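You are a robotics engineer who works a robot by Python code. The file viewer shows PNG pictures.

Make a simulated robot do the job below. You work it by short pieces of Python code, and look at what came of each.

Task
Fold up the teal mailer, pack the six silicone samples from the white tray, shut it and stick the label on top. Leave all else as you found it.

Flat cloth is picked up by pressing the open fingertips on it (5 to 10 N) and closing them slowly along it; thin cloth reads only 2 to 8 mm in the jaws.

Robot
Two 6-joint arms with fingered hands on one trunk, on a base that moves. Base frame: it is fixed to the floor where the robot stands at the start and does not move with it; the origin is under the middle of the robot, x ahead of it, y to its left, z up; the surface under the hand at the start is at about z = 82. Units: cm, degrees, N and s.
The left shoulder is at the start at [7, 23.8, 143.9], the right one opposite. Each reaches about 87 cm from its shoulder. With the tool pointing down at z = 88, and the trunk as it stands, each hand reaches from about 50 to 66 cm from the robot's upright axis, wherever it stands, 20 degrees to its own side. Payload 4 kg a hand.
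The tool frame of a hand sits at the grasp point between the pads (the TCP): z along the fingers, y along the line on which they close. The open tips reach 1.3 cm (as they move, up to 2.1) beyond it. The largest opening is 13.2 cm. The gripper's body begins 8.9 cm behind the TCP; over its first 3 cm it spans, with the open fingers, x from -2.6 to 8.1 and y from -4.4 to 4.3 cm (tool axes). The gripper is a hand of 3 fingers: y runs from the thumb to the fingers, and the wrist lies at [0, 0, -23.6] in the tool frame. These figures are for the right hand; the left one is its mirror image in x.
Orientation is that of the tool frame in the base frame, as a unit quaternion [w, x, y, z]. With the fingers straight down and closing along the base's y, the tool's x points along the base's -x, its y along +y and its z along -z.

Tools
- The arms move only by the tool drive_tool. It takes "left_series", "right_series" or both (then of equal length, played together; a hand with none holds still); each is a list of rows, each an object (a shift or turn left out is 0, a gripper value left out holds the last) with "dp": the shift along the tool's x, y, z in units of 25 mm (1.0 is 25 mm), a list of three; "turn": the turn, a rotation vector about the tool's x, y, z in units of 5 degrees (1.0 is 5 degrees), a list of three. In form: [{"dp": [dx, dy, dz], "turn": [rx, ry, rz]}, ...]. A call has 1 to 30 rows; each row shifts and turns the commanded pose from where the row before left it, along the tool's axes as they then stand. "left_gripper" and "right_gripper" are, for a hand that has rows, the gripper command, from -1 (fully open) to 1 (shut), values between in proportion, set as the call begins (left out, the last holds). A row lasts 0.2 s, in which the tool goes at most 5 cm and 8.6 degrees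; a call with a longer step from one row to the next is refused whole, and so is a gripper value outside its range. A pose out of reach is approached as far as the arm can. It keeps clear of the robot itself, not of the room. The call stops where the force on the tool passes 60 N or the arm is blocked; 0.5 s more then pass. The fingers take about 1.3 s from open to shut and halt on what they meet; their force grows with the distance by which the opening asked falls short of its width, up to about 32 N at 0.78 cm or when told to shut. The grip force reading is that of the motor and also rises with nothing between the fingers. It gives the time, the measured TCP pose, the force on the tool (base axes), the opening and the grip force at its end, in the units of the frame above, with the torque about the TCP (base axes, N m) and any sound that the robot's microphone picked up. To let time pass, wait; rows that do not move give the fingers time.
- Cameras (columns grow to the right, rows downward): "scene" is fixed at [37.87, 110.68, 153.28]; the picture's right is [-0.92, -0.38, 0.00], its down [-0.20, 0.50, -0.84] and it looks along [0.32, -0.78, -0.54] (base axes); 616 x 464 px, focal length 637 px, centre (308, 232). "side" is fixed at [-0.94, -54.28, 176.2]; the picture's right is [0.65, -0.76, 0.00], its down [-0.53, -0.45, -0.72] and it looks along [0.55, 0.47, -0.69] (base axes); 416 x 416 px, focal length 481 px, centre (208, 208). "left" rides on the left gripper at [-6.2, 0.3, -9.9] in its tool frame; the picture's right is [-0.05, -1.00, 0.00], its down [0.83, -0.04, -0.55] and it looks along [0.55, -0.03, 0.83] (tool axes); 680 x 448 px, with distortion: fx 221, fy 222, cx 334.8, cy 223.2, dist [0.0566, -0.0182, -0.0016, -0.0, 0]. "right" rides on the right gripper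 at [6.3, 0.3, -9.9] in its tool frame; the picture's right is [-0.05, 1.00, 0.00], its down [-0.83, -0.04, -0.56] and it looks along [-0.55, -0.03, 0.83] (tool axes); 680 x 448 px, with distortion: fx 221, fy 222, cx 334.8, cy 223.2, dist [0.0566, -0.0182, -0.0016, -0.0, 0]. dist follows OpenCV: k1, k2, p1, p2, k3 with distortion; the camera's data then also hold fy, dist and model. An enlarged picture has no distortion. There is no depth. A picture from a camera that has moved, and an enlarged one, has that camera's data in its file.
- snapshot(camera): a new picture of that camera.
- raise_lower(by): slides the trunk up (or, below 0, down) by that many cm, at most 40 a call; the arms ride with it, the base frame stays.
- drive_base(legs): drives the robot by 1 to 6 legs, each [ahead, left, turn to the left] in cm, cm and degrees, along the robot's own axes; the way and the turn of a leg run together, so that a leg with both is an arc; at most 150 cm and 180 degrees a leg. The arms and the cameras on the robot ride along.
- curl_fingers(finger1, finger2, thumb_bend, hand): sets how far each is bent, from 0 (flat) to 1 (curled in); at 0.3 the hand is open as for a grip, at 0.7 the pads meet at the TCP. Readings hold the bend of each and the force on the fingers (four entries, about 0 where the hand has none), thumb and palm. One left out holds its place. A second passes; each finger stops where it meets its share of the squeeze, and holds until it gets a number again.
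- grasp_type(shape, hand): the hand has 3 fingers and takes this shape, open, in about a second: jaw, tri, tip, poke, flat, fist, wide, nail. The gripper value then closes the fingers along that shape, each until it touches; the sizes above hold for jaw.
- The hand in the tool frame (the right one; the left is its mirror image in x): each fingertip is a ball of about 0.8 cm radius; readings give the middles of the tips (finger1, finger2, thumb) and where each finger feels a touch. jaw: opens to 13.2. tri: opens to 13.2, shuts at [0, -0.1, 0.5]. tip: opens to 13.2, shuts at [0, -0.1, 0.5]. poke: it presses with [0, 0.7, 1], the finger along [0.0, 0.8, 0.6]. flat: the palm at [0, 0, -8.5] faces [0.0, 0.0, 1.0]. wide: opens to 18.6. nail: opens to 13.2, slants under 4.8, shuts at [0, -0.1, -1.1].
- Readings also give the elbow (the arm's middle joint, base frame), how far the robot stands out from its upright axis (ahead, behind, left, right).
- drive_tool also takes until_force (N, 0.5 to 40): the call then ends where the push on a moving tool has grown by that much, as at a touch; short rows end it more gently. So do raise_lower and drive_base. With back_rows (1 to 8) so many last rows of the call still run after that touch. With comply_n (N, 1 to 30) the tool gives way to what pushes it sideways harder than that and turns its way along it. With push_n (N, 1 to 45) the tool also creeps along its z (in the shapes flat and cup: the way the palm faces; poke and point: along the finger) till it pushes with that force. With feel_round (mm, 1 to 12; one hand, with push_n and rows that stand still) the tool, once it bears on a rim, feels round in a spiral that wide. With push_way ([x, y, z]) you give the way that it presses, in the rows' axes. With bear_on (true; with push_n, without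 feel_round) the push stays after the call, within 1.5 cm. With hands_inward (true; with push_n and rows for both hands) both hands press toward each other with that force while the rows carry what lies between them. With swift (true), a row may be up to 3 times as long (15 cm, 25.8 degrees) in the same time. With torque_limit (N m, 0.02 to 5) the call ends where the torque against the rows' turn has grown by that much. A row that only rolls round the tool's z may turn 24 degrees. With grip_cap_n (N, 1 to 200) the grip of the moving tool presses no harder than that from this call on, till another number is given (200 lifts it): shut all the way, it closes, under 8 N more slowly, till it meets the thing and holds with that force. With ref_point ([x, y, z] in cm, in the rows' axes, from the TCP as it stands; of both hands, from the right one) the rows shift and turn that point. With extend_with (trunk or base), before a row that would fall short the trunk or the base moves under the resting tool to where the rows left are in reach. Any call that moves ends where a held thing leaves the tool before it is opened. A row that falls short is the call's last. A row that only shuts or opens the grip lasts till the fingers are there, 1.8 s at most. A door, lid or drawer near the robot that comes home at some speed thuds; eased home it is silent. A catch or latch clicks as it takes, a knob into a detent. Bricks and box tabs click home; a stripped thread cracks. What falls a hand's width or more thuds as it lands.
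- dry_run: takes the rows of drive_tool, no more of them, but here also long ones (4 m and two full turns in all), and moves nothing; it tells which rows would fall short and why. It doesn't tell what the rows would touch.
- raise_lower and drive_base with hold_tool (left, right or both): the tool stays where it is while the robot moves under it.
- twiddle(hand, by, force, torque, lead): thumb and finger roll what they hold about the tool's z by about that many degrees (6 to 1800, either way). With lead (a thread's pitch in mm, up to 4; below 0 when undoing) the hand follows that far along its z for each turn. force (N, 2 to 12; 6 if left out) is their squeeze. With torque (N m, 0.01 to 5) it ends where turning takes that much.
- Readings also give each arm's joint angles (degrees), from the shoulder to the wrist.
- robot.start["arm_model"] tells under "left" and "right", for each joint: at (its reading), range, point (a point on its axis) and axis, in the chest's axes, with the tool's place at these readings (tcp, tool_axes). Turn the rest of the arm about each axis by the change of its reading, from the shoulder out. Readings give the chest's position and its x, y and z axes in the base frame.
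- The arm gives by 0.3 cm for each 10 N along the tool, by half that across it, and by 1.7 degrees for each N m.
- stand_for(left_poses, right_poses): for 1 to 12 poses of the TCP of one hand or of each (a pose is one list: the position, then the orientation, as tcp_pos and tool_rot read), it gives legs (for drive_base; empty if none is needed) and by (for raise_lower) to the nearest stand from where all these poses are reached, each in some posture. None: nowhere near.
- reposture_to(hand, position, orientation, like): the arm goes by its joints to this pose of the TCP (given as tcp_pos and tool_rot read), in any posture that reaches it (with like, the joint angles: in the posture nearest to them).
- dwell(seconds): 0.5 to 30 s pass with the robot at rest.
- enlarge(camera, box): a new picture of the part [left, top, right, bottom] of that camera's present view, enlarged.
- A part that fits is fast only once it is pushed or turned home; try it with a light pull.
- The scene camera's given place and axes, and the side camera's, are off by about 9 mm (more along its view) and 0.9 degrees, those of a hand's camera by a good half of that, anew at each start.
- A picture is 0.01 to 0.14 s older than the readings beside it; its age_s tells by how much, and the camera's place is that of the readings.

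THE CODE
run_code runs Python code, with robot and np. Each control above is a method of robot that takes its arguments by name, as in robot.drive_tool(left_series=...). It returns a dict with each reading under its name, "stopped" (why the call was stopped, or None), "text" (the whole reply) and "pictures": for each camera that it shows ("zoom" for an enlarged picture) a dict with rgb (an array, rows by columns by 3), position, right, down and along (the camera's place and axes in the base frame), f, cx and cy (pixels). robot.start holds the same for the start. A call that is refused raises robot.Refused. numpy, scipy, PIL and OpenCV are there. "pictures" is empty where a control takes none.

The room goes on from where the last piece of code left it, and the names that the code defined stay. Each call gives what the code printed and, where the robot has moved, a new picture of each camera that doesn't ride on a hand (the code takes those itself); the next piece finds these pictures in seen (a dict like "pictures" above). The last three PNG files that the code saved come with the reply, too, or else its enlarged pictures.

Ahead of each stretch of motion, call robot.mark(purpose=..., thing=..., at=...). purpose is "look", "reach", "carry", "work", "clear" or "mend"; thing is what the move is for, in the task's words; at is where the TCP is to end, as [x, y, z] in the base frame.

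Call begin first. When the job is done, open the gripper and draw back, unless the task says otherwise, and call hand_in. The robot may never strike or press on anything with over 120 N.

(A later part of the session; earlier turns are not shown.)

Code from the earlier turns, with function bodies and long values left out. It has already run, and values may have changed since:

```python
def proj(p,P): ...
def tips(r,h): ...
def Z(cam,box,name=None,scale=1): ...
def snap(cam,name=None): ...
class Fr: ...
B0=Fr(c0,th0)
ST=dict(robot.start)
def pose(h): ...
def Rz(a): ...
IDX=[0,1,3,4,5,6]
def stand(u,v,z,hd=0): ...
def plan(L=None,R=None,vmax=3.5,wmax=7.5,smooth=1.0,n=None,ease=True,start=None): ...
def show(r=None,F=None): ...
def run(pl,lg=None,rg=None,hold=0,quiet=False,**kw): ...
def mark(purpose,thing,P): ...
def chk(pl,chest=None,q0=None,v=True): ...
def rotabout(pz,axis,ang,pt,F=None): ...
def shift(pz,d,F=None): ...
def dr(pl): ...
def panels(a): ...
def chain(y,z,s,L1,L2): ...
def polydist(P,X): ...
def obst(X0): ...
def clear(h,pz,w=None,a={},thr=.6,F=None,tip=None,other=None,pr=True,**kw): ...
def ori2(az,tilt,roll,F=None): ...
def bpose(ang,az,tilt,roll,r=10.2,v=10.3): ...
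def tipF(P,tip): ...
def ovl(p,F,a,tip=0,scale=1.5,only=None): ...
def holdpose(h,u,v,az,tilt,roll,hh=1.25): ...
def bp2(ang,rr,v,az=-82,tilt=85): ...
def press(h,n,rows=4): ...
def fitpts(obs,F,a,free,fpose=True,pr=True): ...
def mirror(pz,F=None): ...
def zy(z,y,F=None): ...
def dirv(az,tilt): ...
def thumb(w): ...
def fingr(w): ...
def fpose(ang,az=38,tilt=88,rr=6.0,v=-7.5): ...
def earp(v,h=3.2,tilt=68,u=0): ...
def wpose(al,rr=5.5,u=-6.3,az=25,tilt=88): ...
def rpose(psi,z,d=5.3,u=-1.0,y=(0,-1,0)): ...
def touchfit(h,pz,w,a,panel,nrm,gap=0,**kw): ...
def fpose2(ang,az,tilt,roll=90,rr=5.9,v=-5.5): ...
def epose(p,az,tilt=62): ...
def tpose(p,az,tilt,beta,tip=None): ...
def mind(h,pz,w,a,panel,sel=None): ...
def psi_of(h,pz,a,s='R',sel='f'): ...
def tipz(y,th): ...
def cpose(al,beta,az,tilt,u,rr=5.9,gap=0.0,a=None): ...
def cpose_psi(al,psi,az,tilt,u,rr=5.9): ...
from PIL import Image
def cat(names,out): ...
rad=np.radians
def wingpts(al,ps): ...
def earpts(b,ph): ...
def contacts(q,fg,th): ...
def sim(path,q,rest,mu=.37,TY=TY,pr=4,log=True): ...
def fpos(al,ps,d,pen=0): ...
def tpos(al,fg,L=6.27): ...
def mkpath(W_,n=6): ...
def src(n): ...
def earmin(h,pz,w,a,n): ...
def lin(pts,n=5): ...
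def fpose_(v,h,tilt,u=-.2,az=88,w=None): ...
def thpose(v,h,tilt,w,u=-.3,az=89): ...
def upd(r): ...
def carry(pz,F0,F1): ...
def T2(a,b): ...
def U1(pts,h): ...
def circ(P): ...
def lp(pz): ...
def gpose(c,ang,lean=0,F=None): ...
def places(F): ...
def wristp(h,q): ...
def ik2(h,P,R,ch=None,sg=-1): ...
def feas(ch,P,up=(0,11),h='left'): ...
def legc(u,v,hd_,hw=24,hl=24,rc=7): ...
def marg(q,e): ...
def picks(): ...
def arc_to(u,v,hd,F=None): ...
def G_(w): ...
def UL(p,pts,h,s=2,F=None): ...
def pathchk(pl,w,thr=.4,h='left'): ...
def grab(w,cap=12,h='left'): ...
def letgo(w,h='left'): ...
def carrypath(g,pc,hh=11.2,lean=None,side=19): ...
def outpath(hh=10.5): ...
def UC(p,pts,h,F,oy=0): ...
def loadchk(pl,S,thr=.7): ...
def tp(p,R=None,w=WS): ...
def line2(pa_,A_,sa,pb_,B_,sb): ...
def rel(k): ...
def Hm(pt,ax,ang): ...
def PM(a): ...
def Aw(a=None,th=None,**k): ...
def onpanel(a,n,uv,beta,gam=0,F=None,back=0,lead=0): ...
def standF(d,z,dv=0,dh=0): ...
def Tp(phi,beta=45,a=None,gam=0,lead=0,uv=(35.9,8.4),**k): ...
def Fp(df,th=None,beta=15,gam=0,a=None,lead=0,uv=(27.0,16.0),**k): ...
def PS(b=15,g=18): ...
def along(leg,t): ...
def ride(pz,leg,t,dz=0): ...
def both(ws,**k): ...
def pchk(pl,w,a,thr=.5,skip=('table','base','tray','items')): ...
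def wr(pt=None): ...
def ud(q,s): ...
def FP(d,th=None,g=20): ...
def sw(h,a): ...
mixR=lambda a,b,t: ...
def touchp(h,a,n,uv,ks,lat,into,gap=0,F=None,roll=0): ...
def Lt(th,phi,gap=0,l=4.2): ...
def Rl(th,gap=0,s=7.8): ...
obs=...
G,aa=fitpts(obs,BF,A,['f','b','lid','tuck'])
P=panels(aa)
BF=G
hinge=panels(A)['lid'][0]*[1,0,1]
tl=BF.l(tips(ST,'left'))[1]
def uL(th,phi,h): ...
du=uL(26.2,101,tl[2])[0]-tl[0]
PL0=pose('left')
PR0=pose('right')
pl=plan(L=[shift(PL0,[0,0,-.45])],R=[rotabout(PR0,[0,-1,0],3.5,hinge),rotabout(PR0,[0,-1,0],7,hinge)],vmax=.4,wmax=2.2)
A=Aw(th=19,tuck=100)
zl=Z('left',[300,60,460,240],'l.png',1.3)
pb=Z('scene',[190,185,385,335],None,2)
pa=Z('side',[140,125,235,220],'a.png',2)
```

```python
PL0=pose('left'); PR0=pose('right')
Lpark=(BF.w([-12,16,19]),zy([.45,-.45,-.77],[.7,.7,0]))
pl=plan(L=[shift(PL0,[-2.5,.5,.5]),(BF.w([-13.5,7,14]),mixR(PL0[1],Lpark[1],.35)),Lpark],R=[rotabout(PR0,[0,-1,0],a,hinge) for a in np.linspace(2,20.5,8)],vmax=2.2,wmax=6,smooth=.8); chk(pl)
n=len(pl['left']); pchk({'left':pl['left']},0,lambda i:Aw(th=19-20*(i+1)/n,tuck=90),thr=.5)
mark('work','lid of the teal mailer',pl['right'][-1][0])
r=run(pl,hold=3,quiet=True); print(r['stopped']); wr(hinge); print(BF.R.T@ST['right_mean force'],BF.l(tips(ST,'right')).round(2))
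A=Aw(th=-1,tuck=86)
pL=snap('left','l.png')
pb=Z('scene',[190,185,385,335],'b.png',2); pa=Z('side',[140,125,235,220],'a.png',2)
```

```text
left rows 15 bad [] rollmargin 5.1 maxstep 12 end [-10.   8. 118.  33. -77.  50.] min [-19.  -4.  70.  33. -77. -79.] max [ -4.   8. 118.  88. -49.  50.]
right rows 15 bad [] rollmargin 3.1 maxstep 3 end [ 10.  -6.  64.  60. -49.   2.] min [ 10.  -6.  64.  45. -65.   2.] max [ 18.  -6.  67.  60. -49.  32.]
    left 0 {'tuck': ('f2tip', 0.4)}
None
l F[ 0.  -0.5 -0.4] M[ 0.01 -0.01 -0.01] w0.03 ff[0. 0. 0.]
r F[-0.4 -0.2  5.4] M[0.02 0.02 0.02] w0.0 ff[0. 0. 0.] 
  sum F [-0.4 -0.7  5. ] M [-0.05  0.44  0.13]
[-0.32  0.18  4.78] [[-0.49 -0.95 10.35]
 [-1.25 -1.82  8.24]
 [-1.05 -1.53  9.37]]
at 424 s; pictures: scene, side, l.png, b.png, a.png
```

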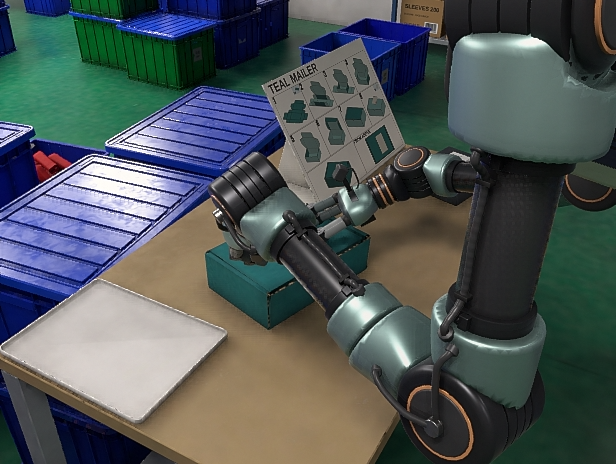

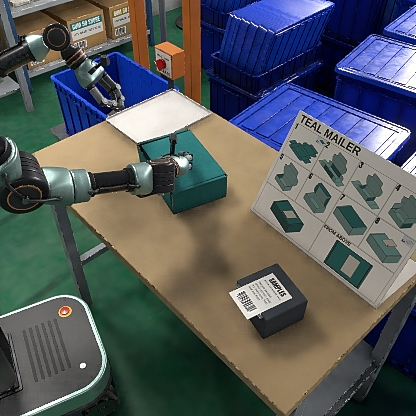

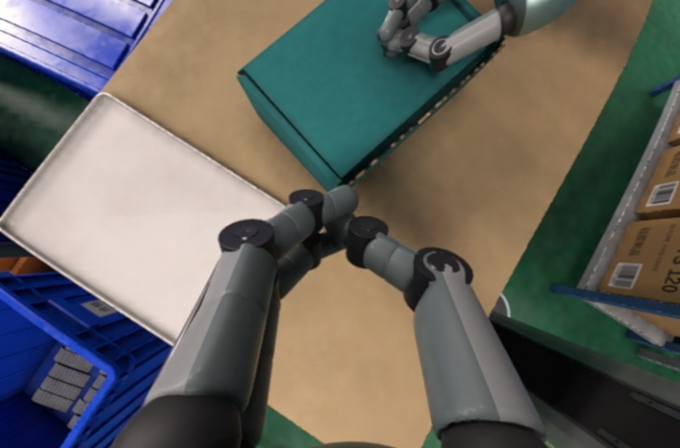

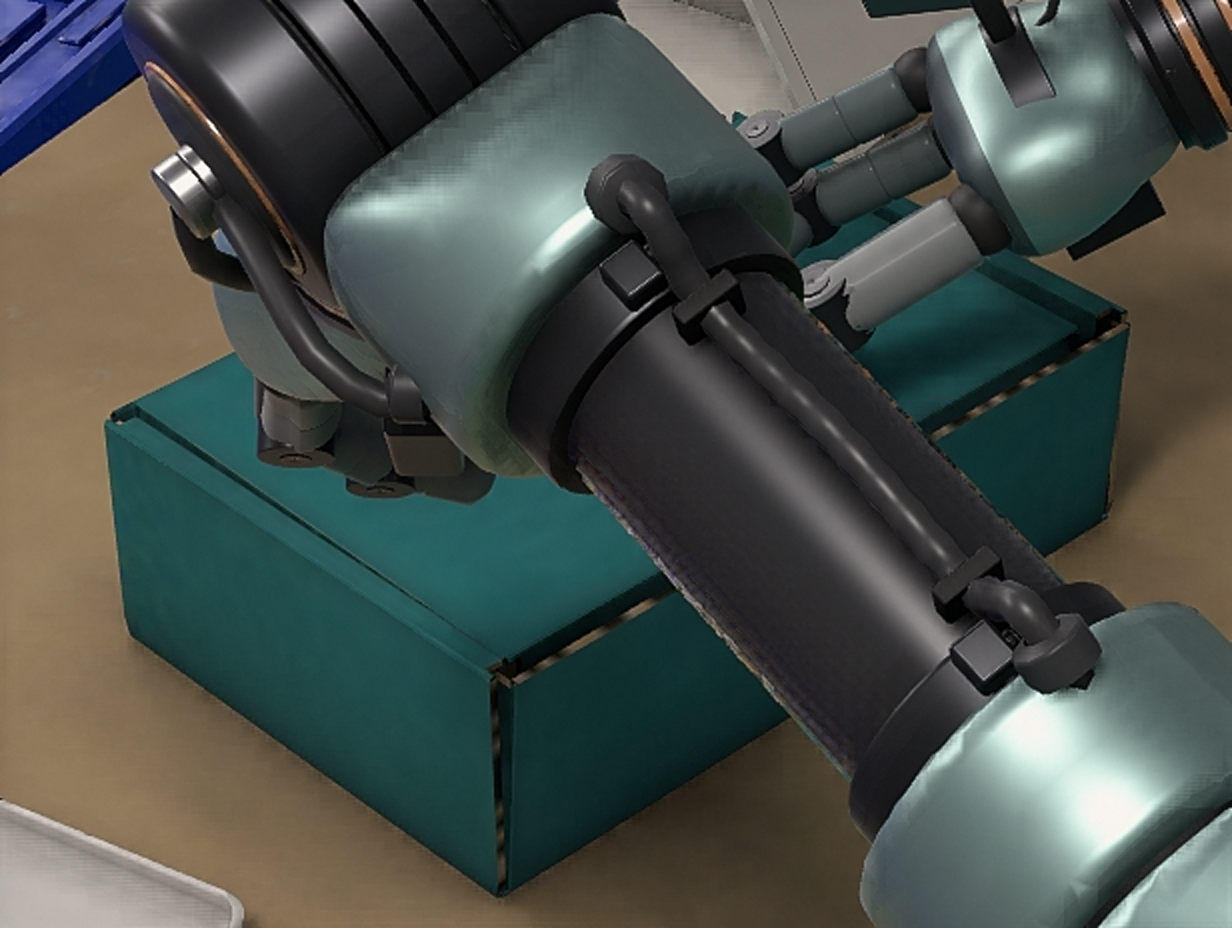

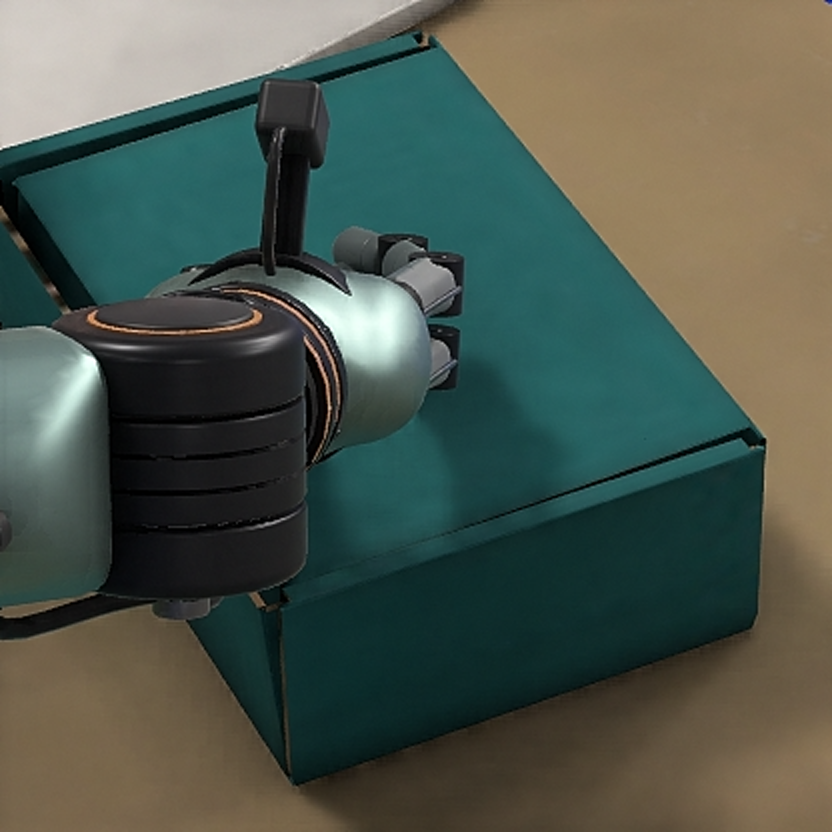

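```python
mark('clear','lid of the teal mailer',shift(pose('right'),[0,0,1.2])[0])
r=run(plan(R=[shift(pose('right'),[0,0,1.2])],vmax=.45),hold=3,quiet=True); print(BF.R.T@ST['right_mean force'],BF.l(tips(ST,'right')).round(2))
pR=snap('right','l.png')
pb=Z('scene',[190,185,385,335],'b.png',2); pa=Z('side',[140,125,235,220],'a.png',2)
```

```text
[ 0.16 -0.1   0.02] [[-0.43 -0.97 11.39]
 [-1.12 -1.94  9.24]
 [-0.99 -1.57 10.4 ]]
at 427 s; pictures: scene, side, l.png, b.png, a.png
```

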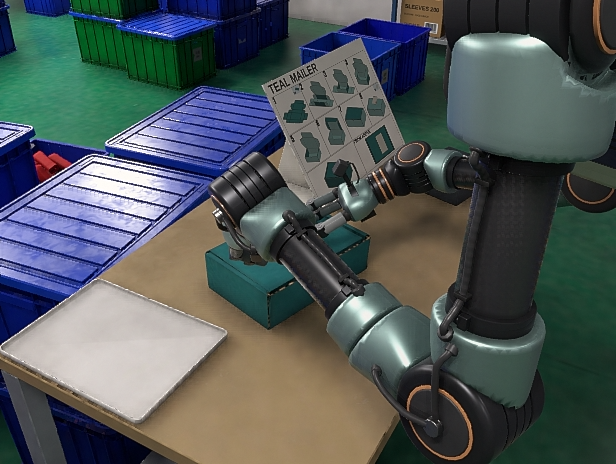

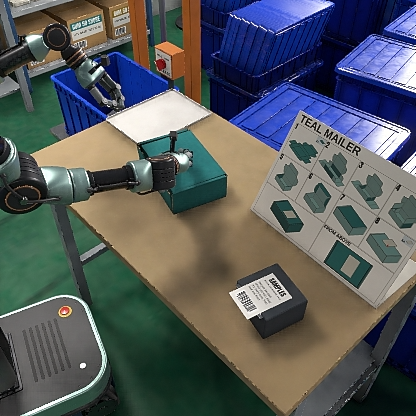

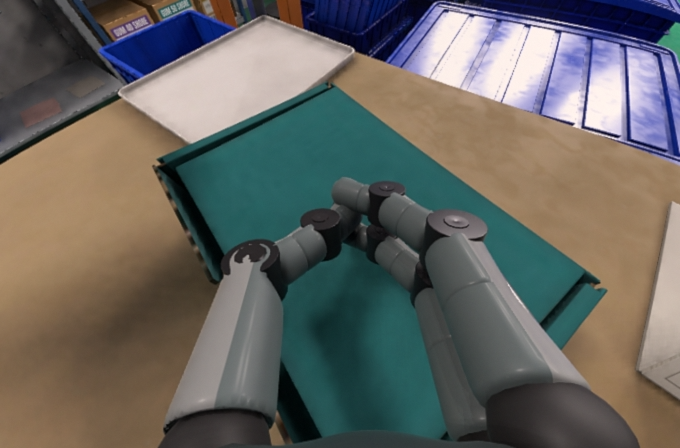

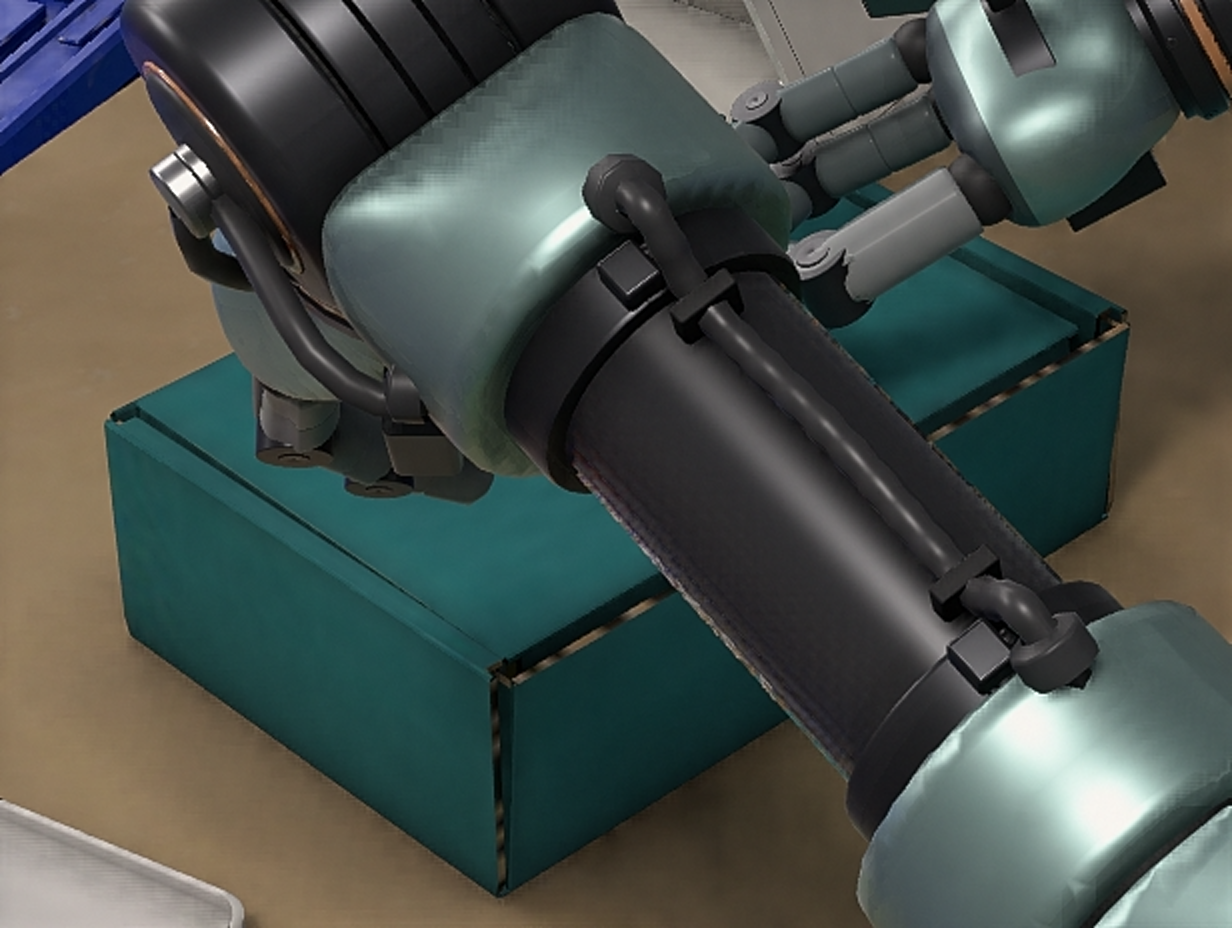

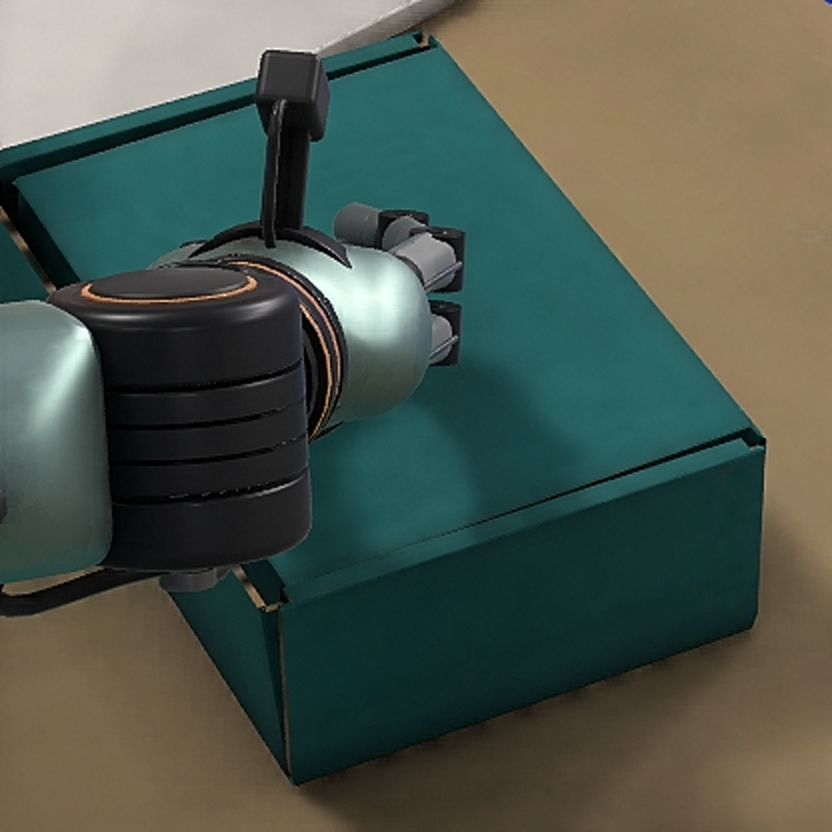

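```python
pa=Z('side',[220,255,315,350],'a.png',2.4); pb=Z('scene',[405,135,505,215],'b.png',1.6)
lidref=Z('side',[130,120,235,225],None,1)
print(ST['chest position'],ST['robot x, y, heading'])
```

```text
[25.09, 45.39, 144.12] [24.51, 45.15, -23.5]
at 430 s; pictures: a.png, b.png
```

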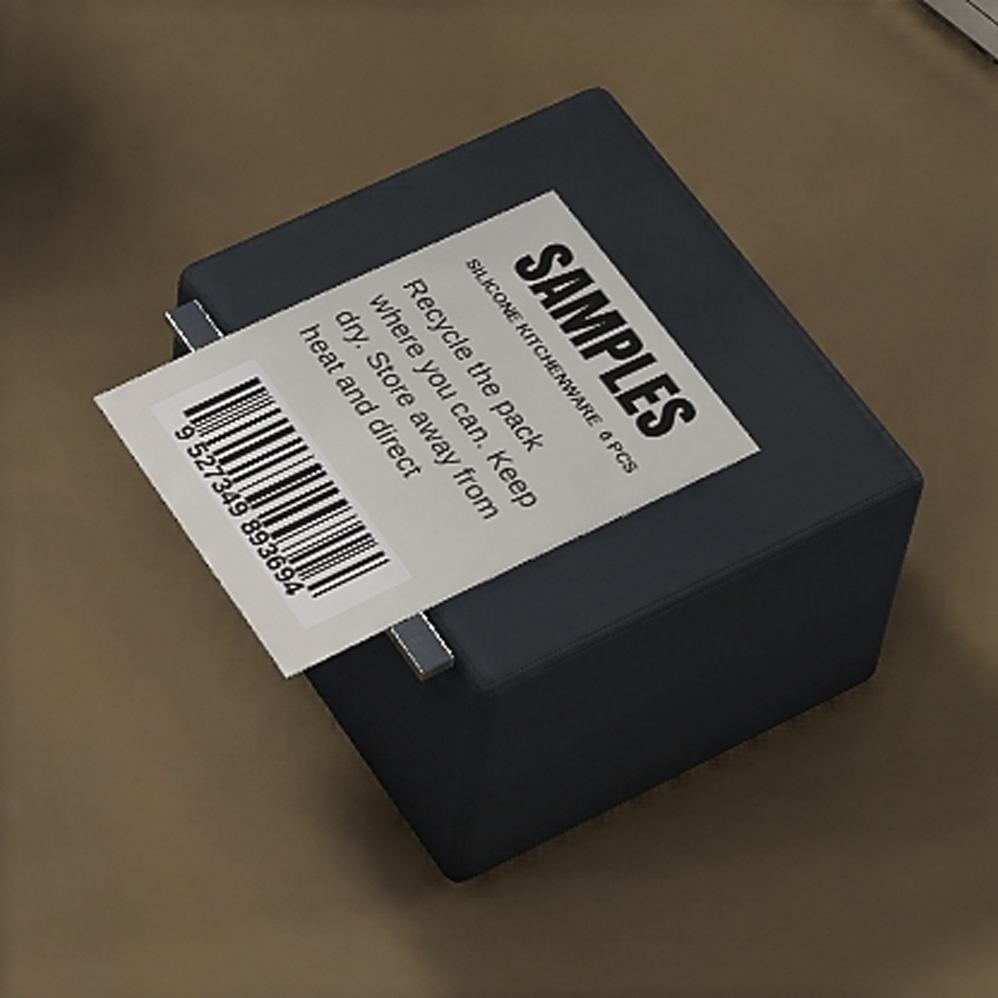

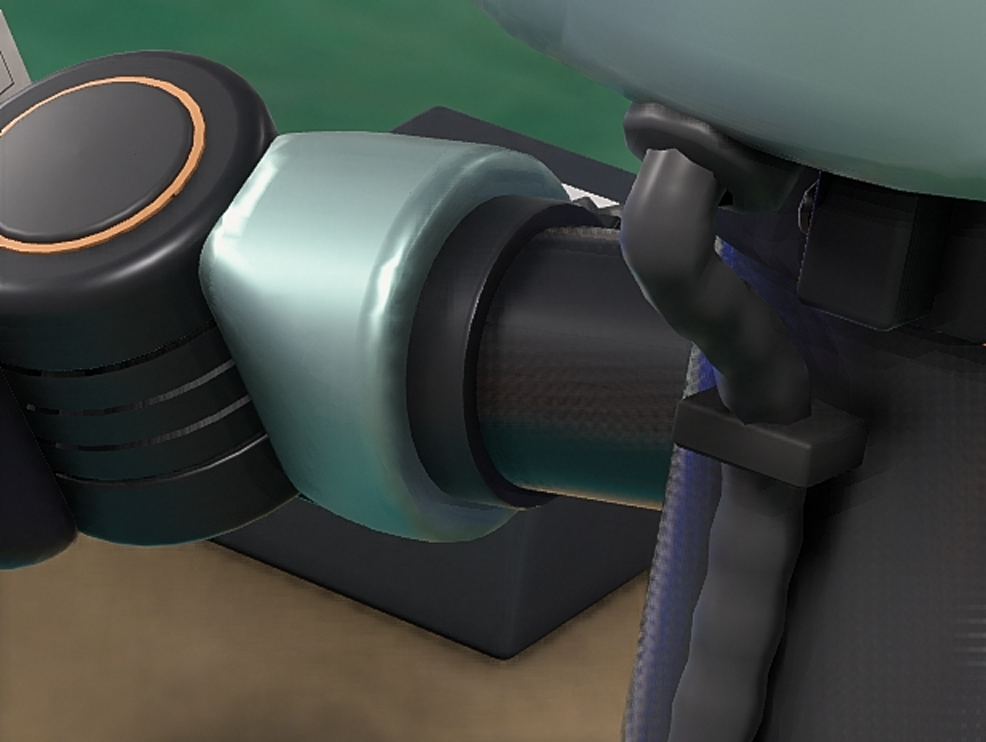

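```python
for h in(7.3,7.55,7.8):
    C=UL(pa,[(93,399),(287,679),(762,450),(553,189)],h,2.4); print(h,C.tolist(),'w',np.linalg.norm(C[0]-C[1]).round(2),np.linalg.norm(C[2]-C[3]).round(2),'l',np.linalg.norm(C[0]-C[3]).round(2),np.linalg.norm(C[1]-C[2]).round(2))
C=UL(pa,[(93,399),(287,679),(762,450),(553,189)],7.55,2.4)
ax=(C[3]-C[0])+(C[2]-C[1]); ang=np.degrees(np.arctan2(ax[1],ax[0])); print(ang,C.mean(0))
LF=Fr(B0.w([*C.mean(0),0]),B0.th+ang)
print('steel',UL(pa,[(166,314),(196,301),(424,673),(453,659)],7.45,2.4,LF).tolist())
print('disp top',UL(pa,[(181,270),(485,697),(921,478),(600,86)],7.45,2.4,LF).tolist())
print('disp bottom',UL(pa,[(456,882),(874,675)],0,2.4,LF).tolist())
print('label',LF.l(B0.w(np.c_[C,np.zeros(4)])).round(2).tolist())
```

```text
7.3 [[-11.17, -38.84], [-13.03, -46.24], [-1.87, -49.02], [-0.0, -41.57]] w 7.63 7.68 l 11.5 11.5
7.55 [[-11.3, -38.96], [-13.15, -46.34], [-2.03, -49.11], [-0.17, -41.69]] w 7.61 7.65 l 11.46 11.46
7.8 [[-11.43, -39.08], [-13.28, -46.44], [-2.19, -49.2], [-0.33, -41.8]] w 7.59 7.63 l 11.43 11.43
-13.884667685258155 [ -6.66 -44.03]
steel [[-3.23, 5.0], [-2.5, 4.99], [-3.25, -4.93], [-2.56, -4.93]]
disp top [[-2.36, 5.84], [-2.49, -5.96], [8.23, -5.88], [8.31, 5.76]]
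disp bottom [[-2.25, -5.73], [8.41, -5.83]]
label [[-5.72, 3.8, 0.0], [-5.74, -3.8, 0.0], [5.72, -3.82, 0.0], [5.74, 3.82, 0.0]]
at 430 s; pictures: none, as the robot has not moved
```

```python
A=Aw(th=-1.3,tuck=86)
def pickp(yaw,al=0,pv=0,pu=-4.65,back=0):
    z=np.array([np.cos(rad(yaw))*np.cos(rad(al)),np.sin(rad(yaw))*np.cos(rad(al)),-np.sin(rad(al))]); R=zy(z,[0,0,1],LF); return LF.w([pu,pv,7.55])-R[:,2]*(.45+back),R
LT=Fr(BF.w([0.1,-2.0,0]),BF.th)
def placep(pk,tau,dz=0):
    p=carry(pk,LF,LT); p=shift(p,[0,0,7.70-7.55+dz]); return rotabout(p,[0,1,0],tau,[5.83,-2,7.7+dz])
c0=np.array(ST['chest position']); hd0=ST['robot x, y, heading'][2]
for yaw,pv in((0,0),(20,-1),(35,-1.8),(45,-2.2),(55,-2.4)):
    pk=pickp(yaw,0,pv)
    for tau in range(16,40,2):
        o=clear('right',placep(pk,tau),.0,A,thr=.35,pr=False)
        if not o: break
    s=''
    for dz in(0,-6,-12):
        ch=(c0+[0,0,dz],hd0); q,e=ik2('right',*pk,ch); q2,e2=ik2('right',*placep(pk,tau),ch); s+=f' | dz{dz} pick {marg(q,e):.1f} {q[IDX].round()} place {marg(q2,e2):.1f} {q2[IDX].round()}\n'
    print('yaw',yaw,'tau',tau,'wrist',BF.l(pk[0]-23.6*pk[1][:,2]).round(),BF.l(placep(pk,tau)[0]-23.6*placep(pk,tau)[1][:,2]).round(),'\n'+s)
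```

```text
yaw 0 tau 22 wrist [-33. -52.   8.] [-26.  -2.  21.] 
 | dz0 pick -56.8 [  10.   26.   16.  173.  -66. -151.] place -21.7 [ -12.  -31.   78. -122.   -5.   91.]
 | dz-6 pick -7.7 [ -10.   32.   55. -175.  -45. -151.] place -30.0 [-18. -39.  92. -23.  -6. -16.]
 | dz-12 pick -0.3 [ -20.   40.   74. -161.  -35. -158.] place -41.9 [-22. -50. 103.   2. -13. -52.]

yaw 20 tau 22 wrist [-31. -61.   8.] [-25. -11.  20.] 
 | dz0 pick -59.7 [  19.   30.    3.  151.  -84. -144.] place -9.1 [-11. -19.  84.  56. -19. -73.]
 | dz-6 pick -49.2 [  11.   35.   20.  155.  -76. -135.] place -13.8 [-14. -23.  97.  36. -27. -57.]
 | dz-12 pick -2.9 [  -6.   43.   49.  166.  -61. -129.] place -20.2 [-16. -30. 109.  25. -37. -51.]

yaw 35 tau 24 wrist [-28. -67.   8.] [-22. -18.  20.] 
 | dz0 pick -65.0 [  22.   32.    2.  137.  -92. -140.] place 0.9 [ -6.  -9.  82.  67. -36. -72.]
 | dz-6 pick -60.4 [  25.   36.    2.  136.  -93. -136.] place -1.1 [ -9. -11.  95.  53. -41. -57.]
 | dz-12 pick -54.3 [  24.   41.    8.  138.  -93. -129.] place -3.7 [ -9. -13. 107.  43. -49. -47.]

yaw 45 tau 24 wrist [-25. -71.   8.] [-19. -21.  19.] 
 | dz0 pick -68.4 [  25.   32.    2.  128.  -98. -139.] place 6.4 [ -1.  -3.  75.  78. -45. -78.]
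 | dz-6 pick -64.1 [  27.   36.    2.  128.  -99. -135.] place 5.8 [ -4.  -4.  90.  67. -49. -63.]
 | dz-12 pick -60.0 [  30.   40.    2.  127. -101. -131.] place 4.9 [ -5.  -5. 101.  59. -54. -51.]

yaw 55 tau 24 wrist [-22. -73.   8.] [-16. -24.  18.] 
 | dz0 pick -61.8 [  11.   34.   29.  130.  -94. -128.] place 10.2 [  6.   1.  65.  87. -56. -84.]
 | dz-6 pick -67.5 [  30.   36.    2.  119. -104. -135.] place 10.3 [  2.   1.  81.  79. -57. -69.]
 | dz-12 pick -63.7 [  34.   39.    2.  118. -106. -131.] place 10.5 [  1.   1.  93.  73. -60. -57.]
at 430 s; pictures: none, as the robot has not moved
```

```python
yaw,pv=28,-1.2
pk=pickp(yaw,4,pv); pl_=placep(pickp(yaw,0,pv),23)
print('now',B0.l(np.r_[ST['robot x, y, heading'][:2],82]))
for z in(144,138,132):
    res=[]
    for u in(-45,-48,-52):
        for v in(10,5,0,-5,-10,-15,-20):
            for hd in(-30,-16,-5):
                ch=stand(u,v,z,hd); m=min(marg(*ik2('right',*p,ch)) for p in(pk,pickp(yaw,4,pv,back=5),shift(pk,[0,0,6])))
                if m>5: res.append((round(np.hypot(u+45,v-19.7)),u,v,hd,round(m,1)))
    print('pick z',z,sorted(res)[:6])
    res=[]
    for u in(-45,-48,-52):
        for v in(15,20,24,28):
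            for hd in(-16,-8,0,8):
                ch=stand(u,v,z,hd); m=min(marg(*ik2('right',*p,ch)) for p in(pl_,shift(pl_,[0,0,5]),shift(pl_,[-4,-2,1.5]))); lc=legc(u,v,hd,23,23.5,8)
                if m>2.5 and lc>3: res.append((v,u,hd,round(m,1),round(lc,1)))
    print('place z',z,sorted(res)[:10])
```

```text
now [-44.92  19.71   0.  ]
pick z 144 [(16, -52, 5, -16, np.float64(5.1)), (20, -48, 0, -30, np.float64(9.0)), (20, -45, 0, -30, np.float64(11.0)), (21, -52, 0, -16, np.float64(5.7)), (25, -48, -5, -30, np.float64(12.9)), (25, -45, -5, -30, np.float64(14.4))]
place z 144 [(15, -52, 8, np.float64(9.4), np.float64(14.5)), (15, -48, 8, np.float64(7.1), np.float64(10.8)), (15, -45, 8, np.float64(5.3), np.float64(8.1)), (20, -52, 0, np.float64(9.8), np.float64(11.5)), (20, -52, 8, np.float64(17.5), np.float64(13.4)), (20, -48, 0, np.float64(9.8), np.float64(7.7)), (20, -48, 8, np.float64(16.4), np.float64(9.4)), (20, -45, 0, np.float64(9.0), np.float64(4.8)), (20, -45, 8, np.float64(13.9), np.float64(6.5)), (24, -52, -8, np.float64(7.6), np.float64(9.3))]
pick z 138 [(10, -48, 10, -30, np.float64(8.6)), (10, -45, 10, -30, np.float64(10.6)), (15, -48, 5, -30, np.float64(14.1)), (15, -45, 5, -30, np.float64(13.3)), (16, -52, 5, -30, np.float64(11.5)), (20, -48, 0, -30, np.float64(16.3))]
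place z 138 [(15, -52, 8, np.float64(9.2), np.float64(14.5)), (15, -48, 8, np.float64(6.5), np.float64(10.8)), (15, -45, 8, np.float64(4.3), np.float64(8.1)), (20, -52, 0, np.float64(9.8), np.float64(11.5)), (20, -52, 8, np.float64(15.6), np.float64(13.4)), (20, -48, 0, np.float64(9.8), np.float64(7.7)), (20, -48, 8, np.float64(12.7), np.float64(9.4)), (20, -45, 0, np.float64(8.9), np.float64(4.8)), (20, -45, 8, np.float64(10.8), np.float64(6.5)), (24, -52, -8, np.float64(7.2), np.float64(9.3))]
pick z 132 [(10, -48, 10, -30, np.float64(14.4)), (10, -45, 10, -30, np.float64(11.9)), (12, -52, 10, -30, np.float64(14.3)), (15, -48, 5, -30, np.float64(15.1)), (15, -45, 5, -30, np.float64(12.2)), (16, -52, 5, -30, np.float64(18.4))]
place z 132 [(15, -52, 8, np.float64(9.3), np.float64(14.5)), (15, -48, 8, np.float64(6.1), np.float64(10.8)), (15, -45, 8, np.float64(3.4), np.float64(8.1)), (20, -52, 0, np.float64(9.9), np.float64(11.5)), (20, -52, 8, np.float64(10.3), np.float64(13.4)), (20, -48, 0, np.float64(9.8), np.float64(7.7)), (20, -48, 8, np.float64(7.7), np.float64(9.4)), (20, -45, 0, np.float64(7.8), np.float64(4.8)), (20, -45, 8, np.float64(5.6), np.float64(6.5)), (24, -52, -8, np.float64(6.7), np.float64(9.3))]
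at 430 s; pictures: none, as the robot has not moved
```

```python
SP=(-46.5,9,-30); DZ=-8
x0,y0,h0=ST['robot x, y, heading']; leg=arc_to(*SP); print(leg)
pre=shift(pickp(yaw,4,pv,back=5.5),[0,0,1.3])
c1,h1=along(leg,1); Q=Rz(h0-h1); rel=(np.array([x0,y0,0])+Q@(pre[0]-c1)-[0,0,DZ],Q@pre[1]); print(BF.l(rel[0]),B0.l(rel[0]))
Pr=pose('right'); Lup=shift(pose('left'),[-3,1,7])
pl=plan(R=[shift(Pr,[-1,-3,5]),(BF.w([-3,-16,18.5]),mixR(Pr[1],rel[1],.45)),rel],L=[Lup],smooth=1.2); q=chk(pl); pchk(pl,{'right':2.4,'left':0},A,thr=1.0,skip=()); dr(pl)
for t in np.linspace(0,1,5):
    c,hd=along(leg,t); b=B0.l(c); L=ride(Lup,leg,t,0); Rr=ride(rel,leg,t,0)
    print(b[:2].round(1),round(hd-B0.th),'leg',round(legc(b[0],b[1],hd-B0.th,23,23.5,8),1),BF.l(L[0]).round(1),LF.l(Rr[0]).round(1),clear('left',L,0,A,thr=4,pr=False),clear('right',Rr,2.4,A,thr=3,pr=False))
print(clear('left',ride(Lup,leg,1,DZ),0,A,thr=12,pr=False),clear('right',pre,2.4,A,thr=4,pr=False))
for p in(pre,pk): q,e=ik2('right',*p,stand(SP[0],SP[1],144.1+DZ,SP[2])); print(marg(q,e),q[IDX].round())
```

```text
[2.771305480649424, -10.490383896503294, -13.655616389598947]
[ -6.02 -32.8   17.27] [ -3.6  -26.36  17.27]
left rows 15 bad [] rollmargin 17.0 maxstep 1 end [-11.  16. 132.  37. -85.  63.] min [-11.   8. 119.  33. -85.  51.] max [-10.  16. 132.  37. -78.  63.]
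right rows 15 bad [] rollmargin 4.2 maxstep 14 end [  -1.   31.   61.  134.  -61. -117.] min [  -6.   -5.   61.   56.  -61. -117.] max [  7.  31.  90. 134. -44.  13.]
dry {}
[-44.9  19.7] -16 leg 4.8 [-14.9  17.1  26.2] [-1.3 17.9 17.3] {} {}
[-45.1  17. ] -20 leg 7.8 [-13.4  11.8  26.2] [-2.9 12.2 17.3] {} {}
[-45.4  14.3] -23 leg 11.1 [-12.2   6.5  26.2] [-4.9  6.7 17.3] {} {}
[-45.9  11.6] -27 leg 14.6 [-11.4   1.1  26.2] [-7.2  1.3 17.3] {} {}
[-46.5   9. ] -30 leg 17.9 [-10.8  -4.4  26.2] [-9.9 -4.  17.3] {} {}
{'f': ('f2tip', 8.8), 'lid': ('f2tip', 9.4), 'tuck': ('f2tip', 9.3), 'rR': ('thtip', 12.0), 'iR': ('thtip', 12.0)} {}
13.307534074613425 [  -0.   30.   61.  133.  -61. -116.]
13.604880970413204 [   8.   23.   53.  126.  -61. -117.]
at 432 s; pictures: scene, side
```

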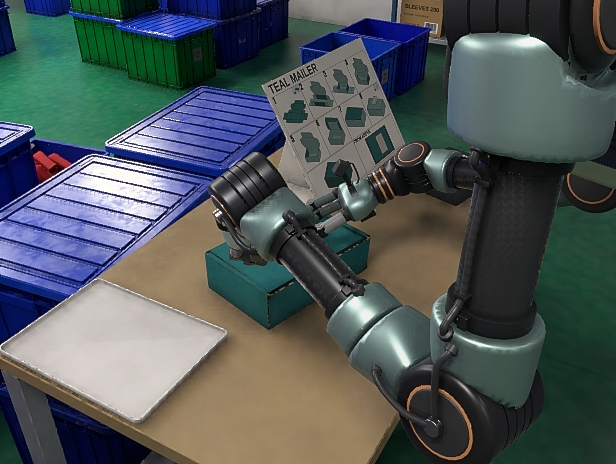

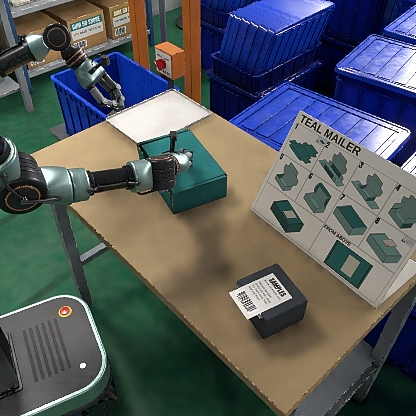

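```python
Lup=shift(pose('left'),[-1,0,5.5])
pl=plan(R=[shift(Pr,[-1,-3,5]),(BF.w([-3,-16,18.5]),mixR(Pr[1],rel[1],.45)),rel],L=[Lup],smooth=1.2)
mark('reach','label',pk[0])
r=run(pl,rg=G_(2.4),quiet=True); print(r['stopped'])
r=upd(robot.drive_base(legs=[leg])); print(r['stopped'],LF.l(pose('right')[0]))
assert r['stopped'] is None and LF.l(pose('right')[0])[0]<-8.5
r=upd(robot.raise_lower(by=DZ)); show(r,LF)
pR=snap('right','l.png'); pa=Z('side',[200,245,315,360],'a.png',2.2); pb=Z('scene',[405,135,525,225],'b.png',1.6)
```

```text
None
None [-9.72 -4.38 17.34]
stopped: None | ['time: 439.8']
left tcp [-3.44 44.59 16.72] z [ 0.32 -0.55 -0.77] y [0.87 0.5  0.  ] F [-0.16  0.69 -1.1 ] w 0.03 gf 32.6 ff [0.1, 0.0, 0.0, 0.0, 0.0, 0.1]
    tips [[-2.89, 43.64, 17.24], [-3.79, 45.32, 15.69], [-3.19, 44.54, 16.67]] q [-8.0, 9.0, 128.0, 33.0, -86.0, 57.0]
right tcp [-9.66 -4.42  9.33] z [ 0.88  0.47 -0.07] y [0.06 0.03 1.  ] F [-0.34 -0.24 -0.3 ] w 2.32 gf 0.1 ff [0.0, 0.1, 0.0, 0.0, 0.0, 0.0]
    tips [[-9.62, -3.02, 11.32], [-8.58, -5.21, 11.26], [-9.41, -4.27, 7.2]] q [-1.0, 31.0, 62.0, 135.0, -61.0, -116.0]
at 440 s; pictures: scene, side, l.png, a.png, b.png
```

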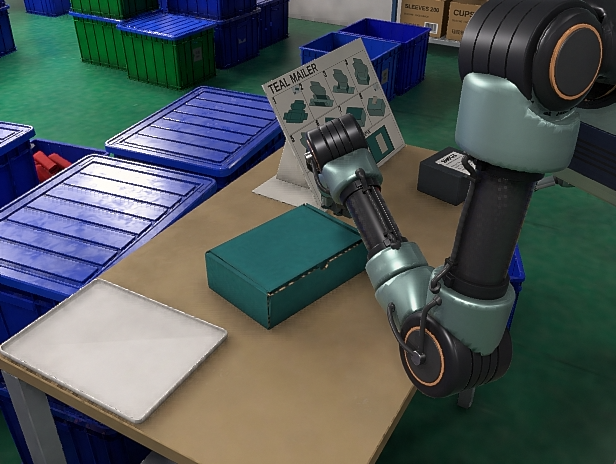

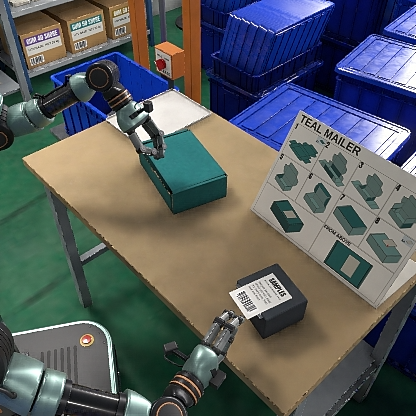

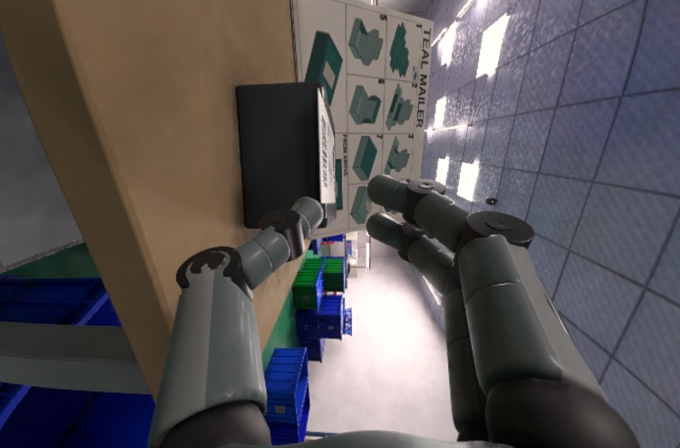

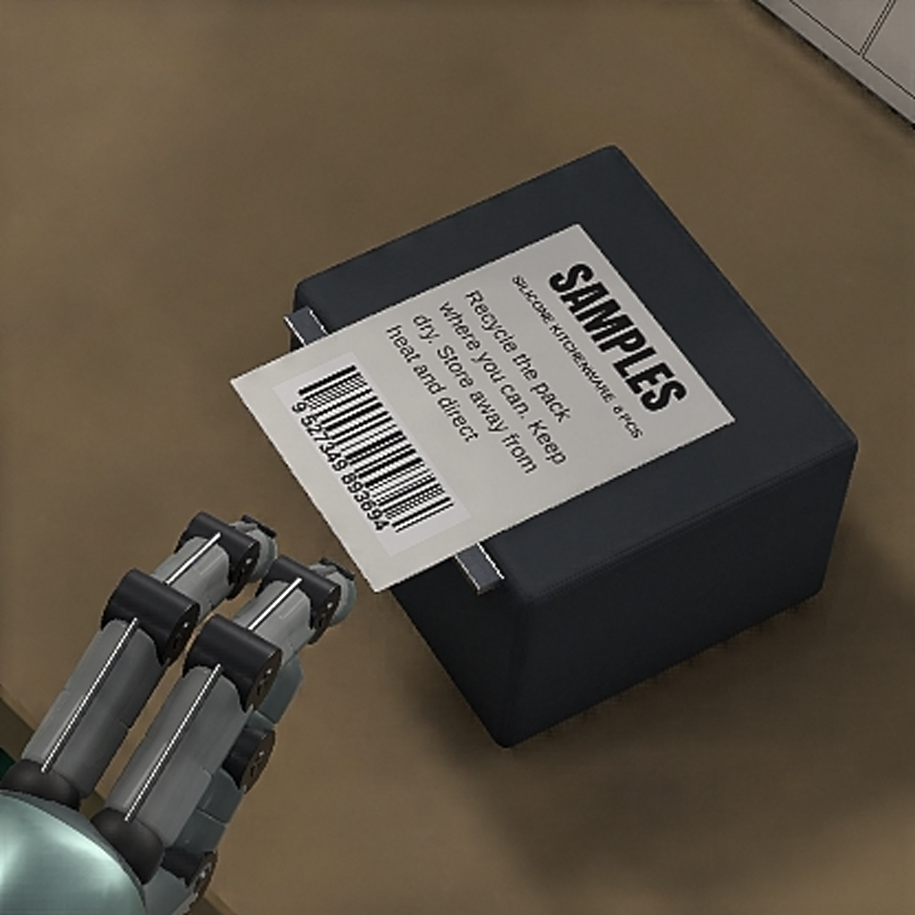

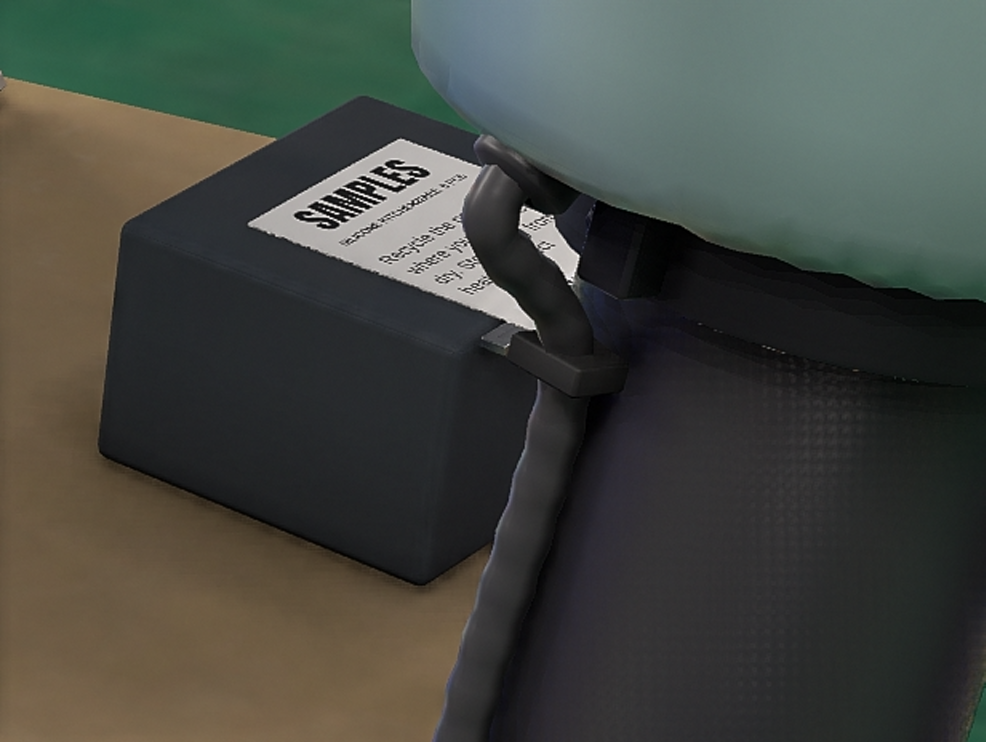

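```python
zr=Z('right',[250,70,430,235],'l.png',2)
for nm,X in(('nearL',[-5.73,3.8,7.55]),('nearR',[-5.73,-3.8,7.55]),('farL',[5.73,3.8,7.55]),('farR',[5.73,-3.8,7.55]),('steelL',[-3.25,5,7.45])): print(nm,ud(proj(zr,LF.w(X)),2).round())
print([ud(proj(zr,t),2).round() for t in tips(ST,'right')])
```

```text
nearL [562.  87.]
nearR [576. 720.]
farL [646. 354.]
farR [652. 713.]
steelL [580.  85.]
[array([918., 634.]), array([898., 855.]), array([488., 773.])]
at 442 s; pictures: l.png
```

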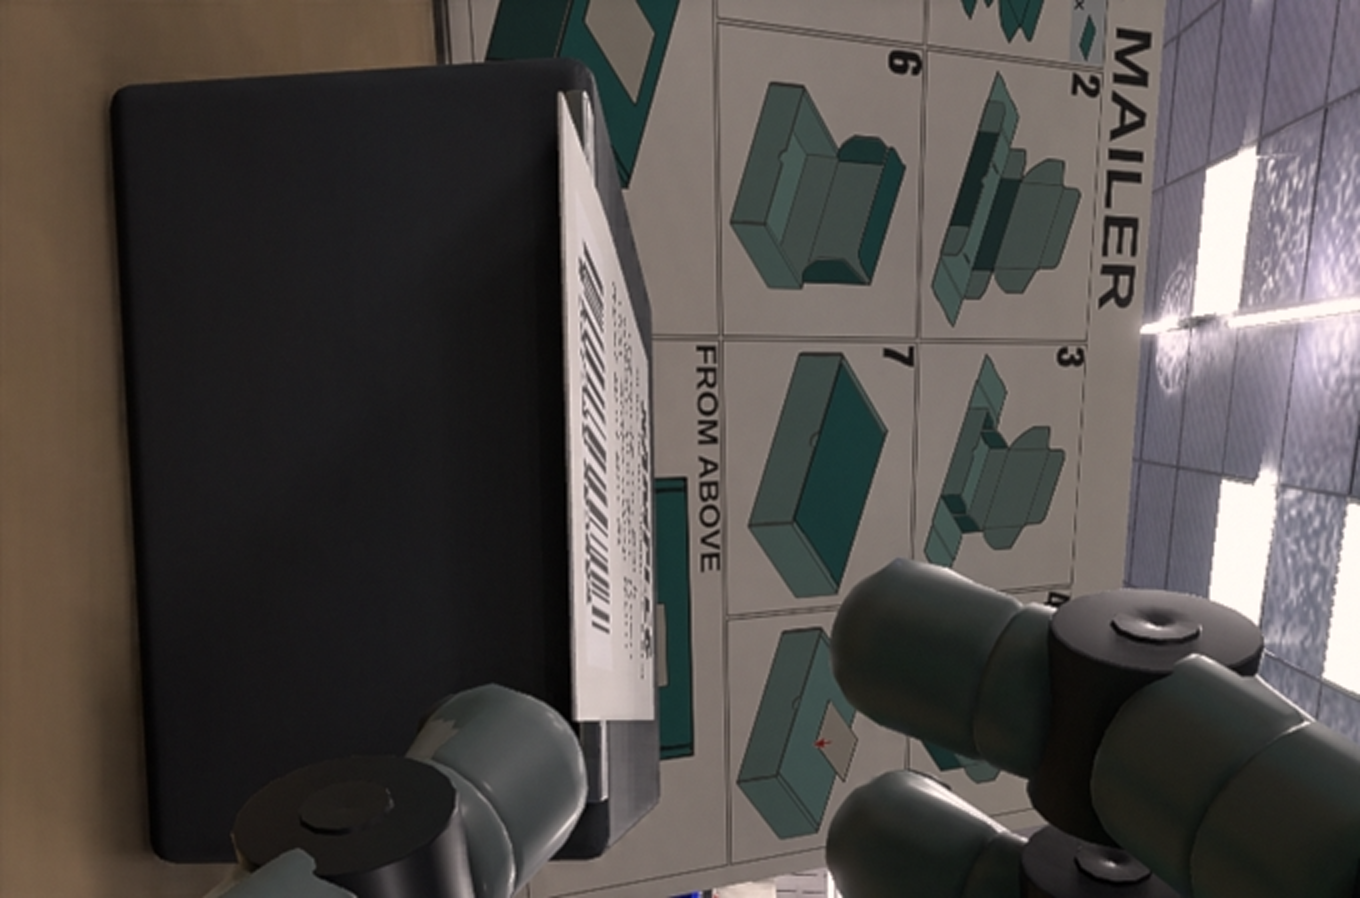

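```python
pk=pickp(yaw,2.5,pv)
print(clear('right',pk,2.4,A,thr=2,pr=False))
r=run(plan(R=[pickp(yaw,3,pv,back=2.6),pk],vmax=1.6,smooth=.5),quiet=True); print(r['stopped'],LF.l(tips(ST,'right')).round(2).tolist(),ST['right_finger forces'],ST['right_wrist_force'])
assert max(ST['right_finger forces'])<1.5
r=upd(robot.drive_tool(right_series=[{'dp':[0,0,0]}],right_gripper=1,grip_cap_n=14)); show(r,LF)
zr=Z('right',[250,70,430,270],'l.png',1.5); pa=Z('side',[200,245,315,360],'a.png',2.2)
```

```text
{'table': ('th2', 1.6), 'disp': ('thtip', -0.2)}
None [[-5.14, -0.13, 9.67], [-4.1, -2.31, 9.61], [-4.82, -1.31, 5.54]] [0.0, 0.1, 0.0, 0.0, 0.0, 0.0] [0.0, 0.7, -0.3]
stopped: None | ['time: 447.9', "right joints allow a turn about the tool's z of: [290.0, -50.0]"]
left tcp [-3.48 44.57 16.69] z [ 0.32 -0.55 -0.77] y [0.87 0.5  0.  ] F [0.25 0.74 0.4 ] w 0.03 gf 31.7 ff [0.0, 0.0, 0.0, 0.0, 0.0, 0.1]
    tips [[-2.93, 43.61, 17.21], [-3.83, 45.3, 15.66], [-3.23, 44.51, 16.64]] q [-8.0, 9.0, 128.0, 33.0, -86.0, 57.0]
right tcp [-5.17 -1.51  7.7 ] z [ 0.88  0.47 -0.04] y [0.04 0.02 1.  ] F [0.68 1.01 0.6 ] w 0.0 gf 13.7 ff [2.1, 2.0, 0.1, 0.0, 3.5, 0.0]
    tips [[-5.2, -0.16, 8.17], [-4.05, -2.3, 8.33], [-4.85, -1.34, 6.83]] q [7.0, 24.0, 52.0, 129.0, -63.0, -120.0]
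at 448 s; pictures: scene, side, l.png, a.png
```

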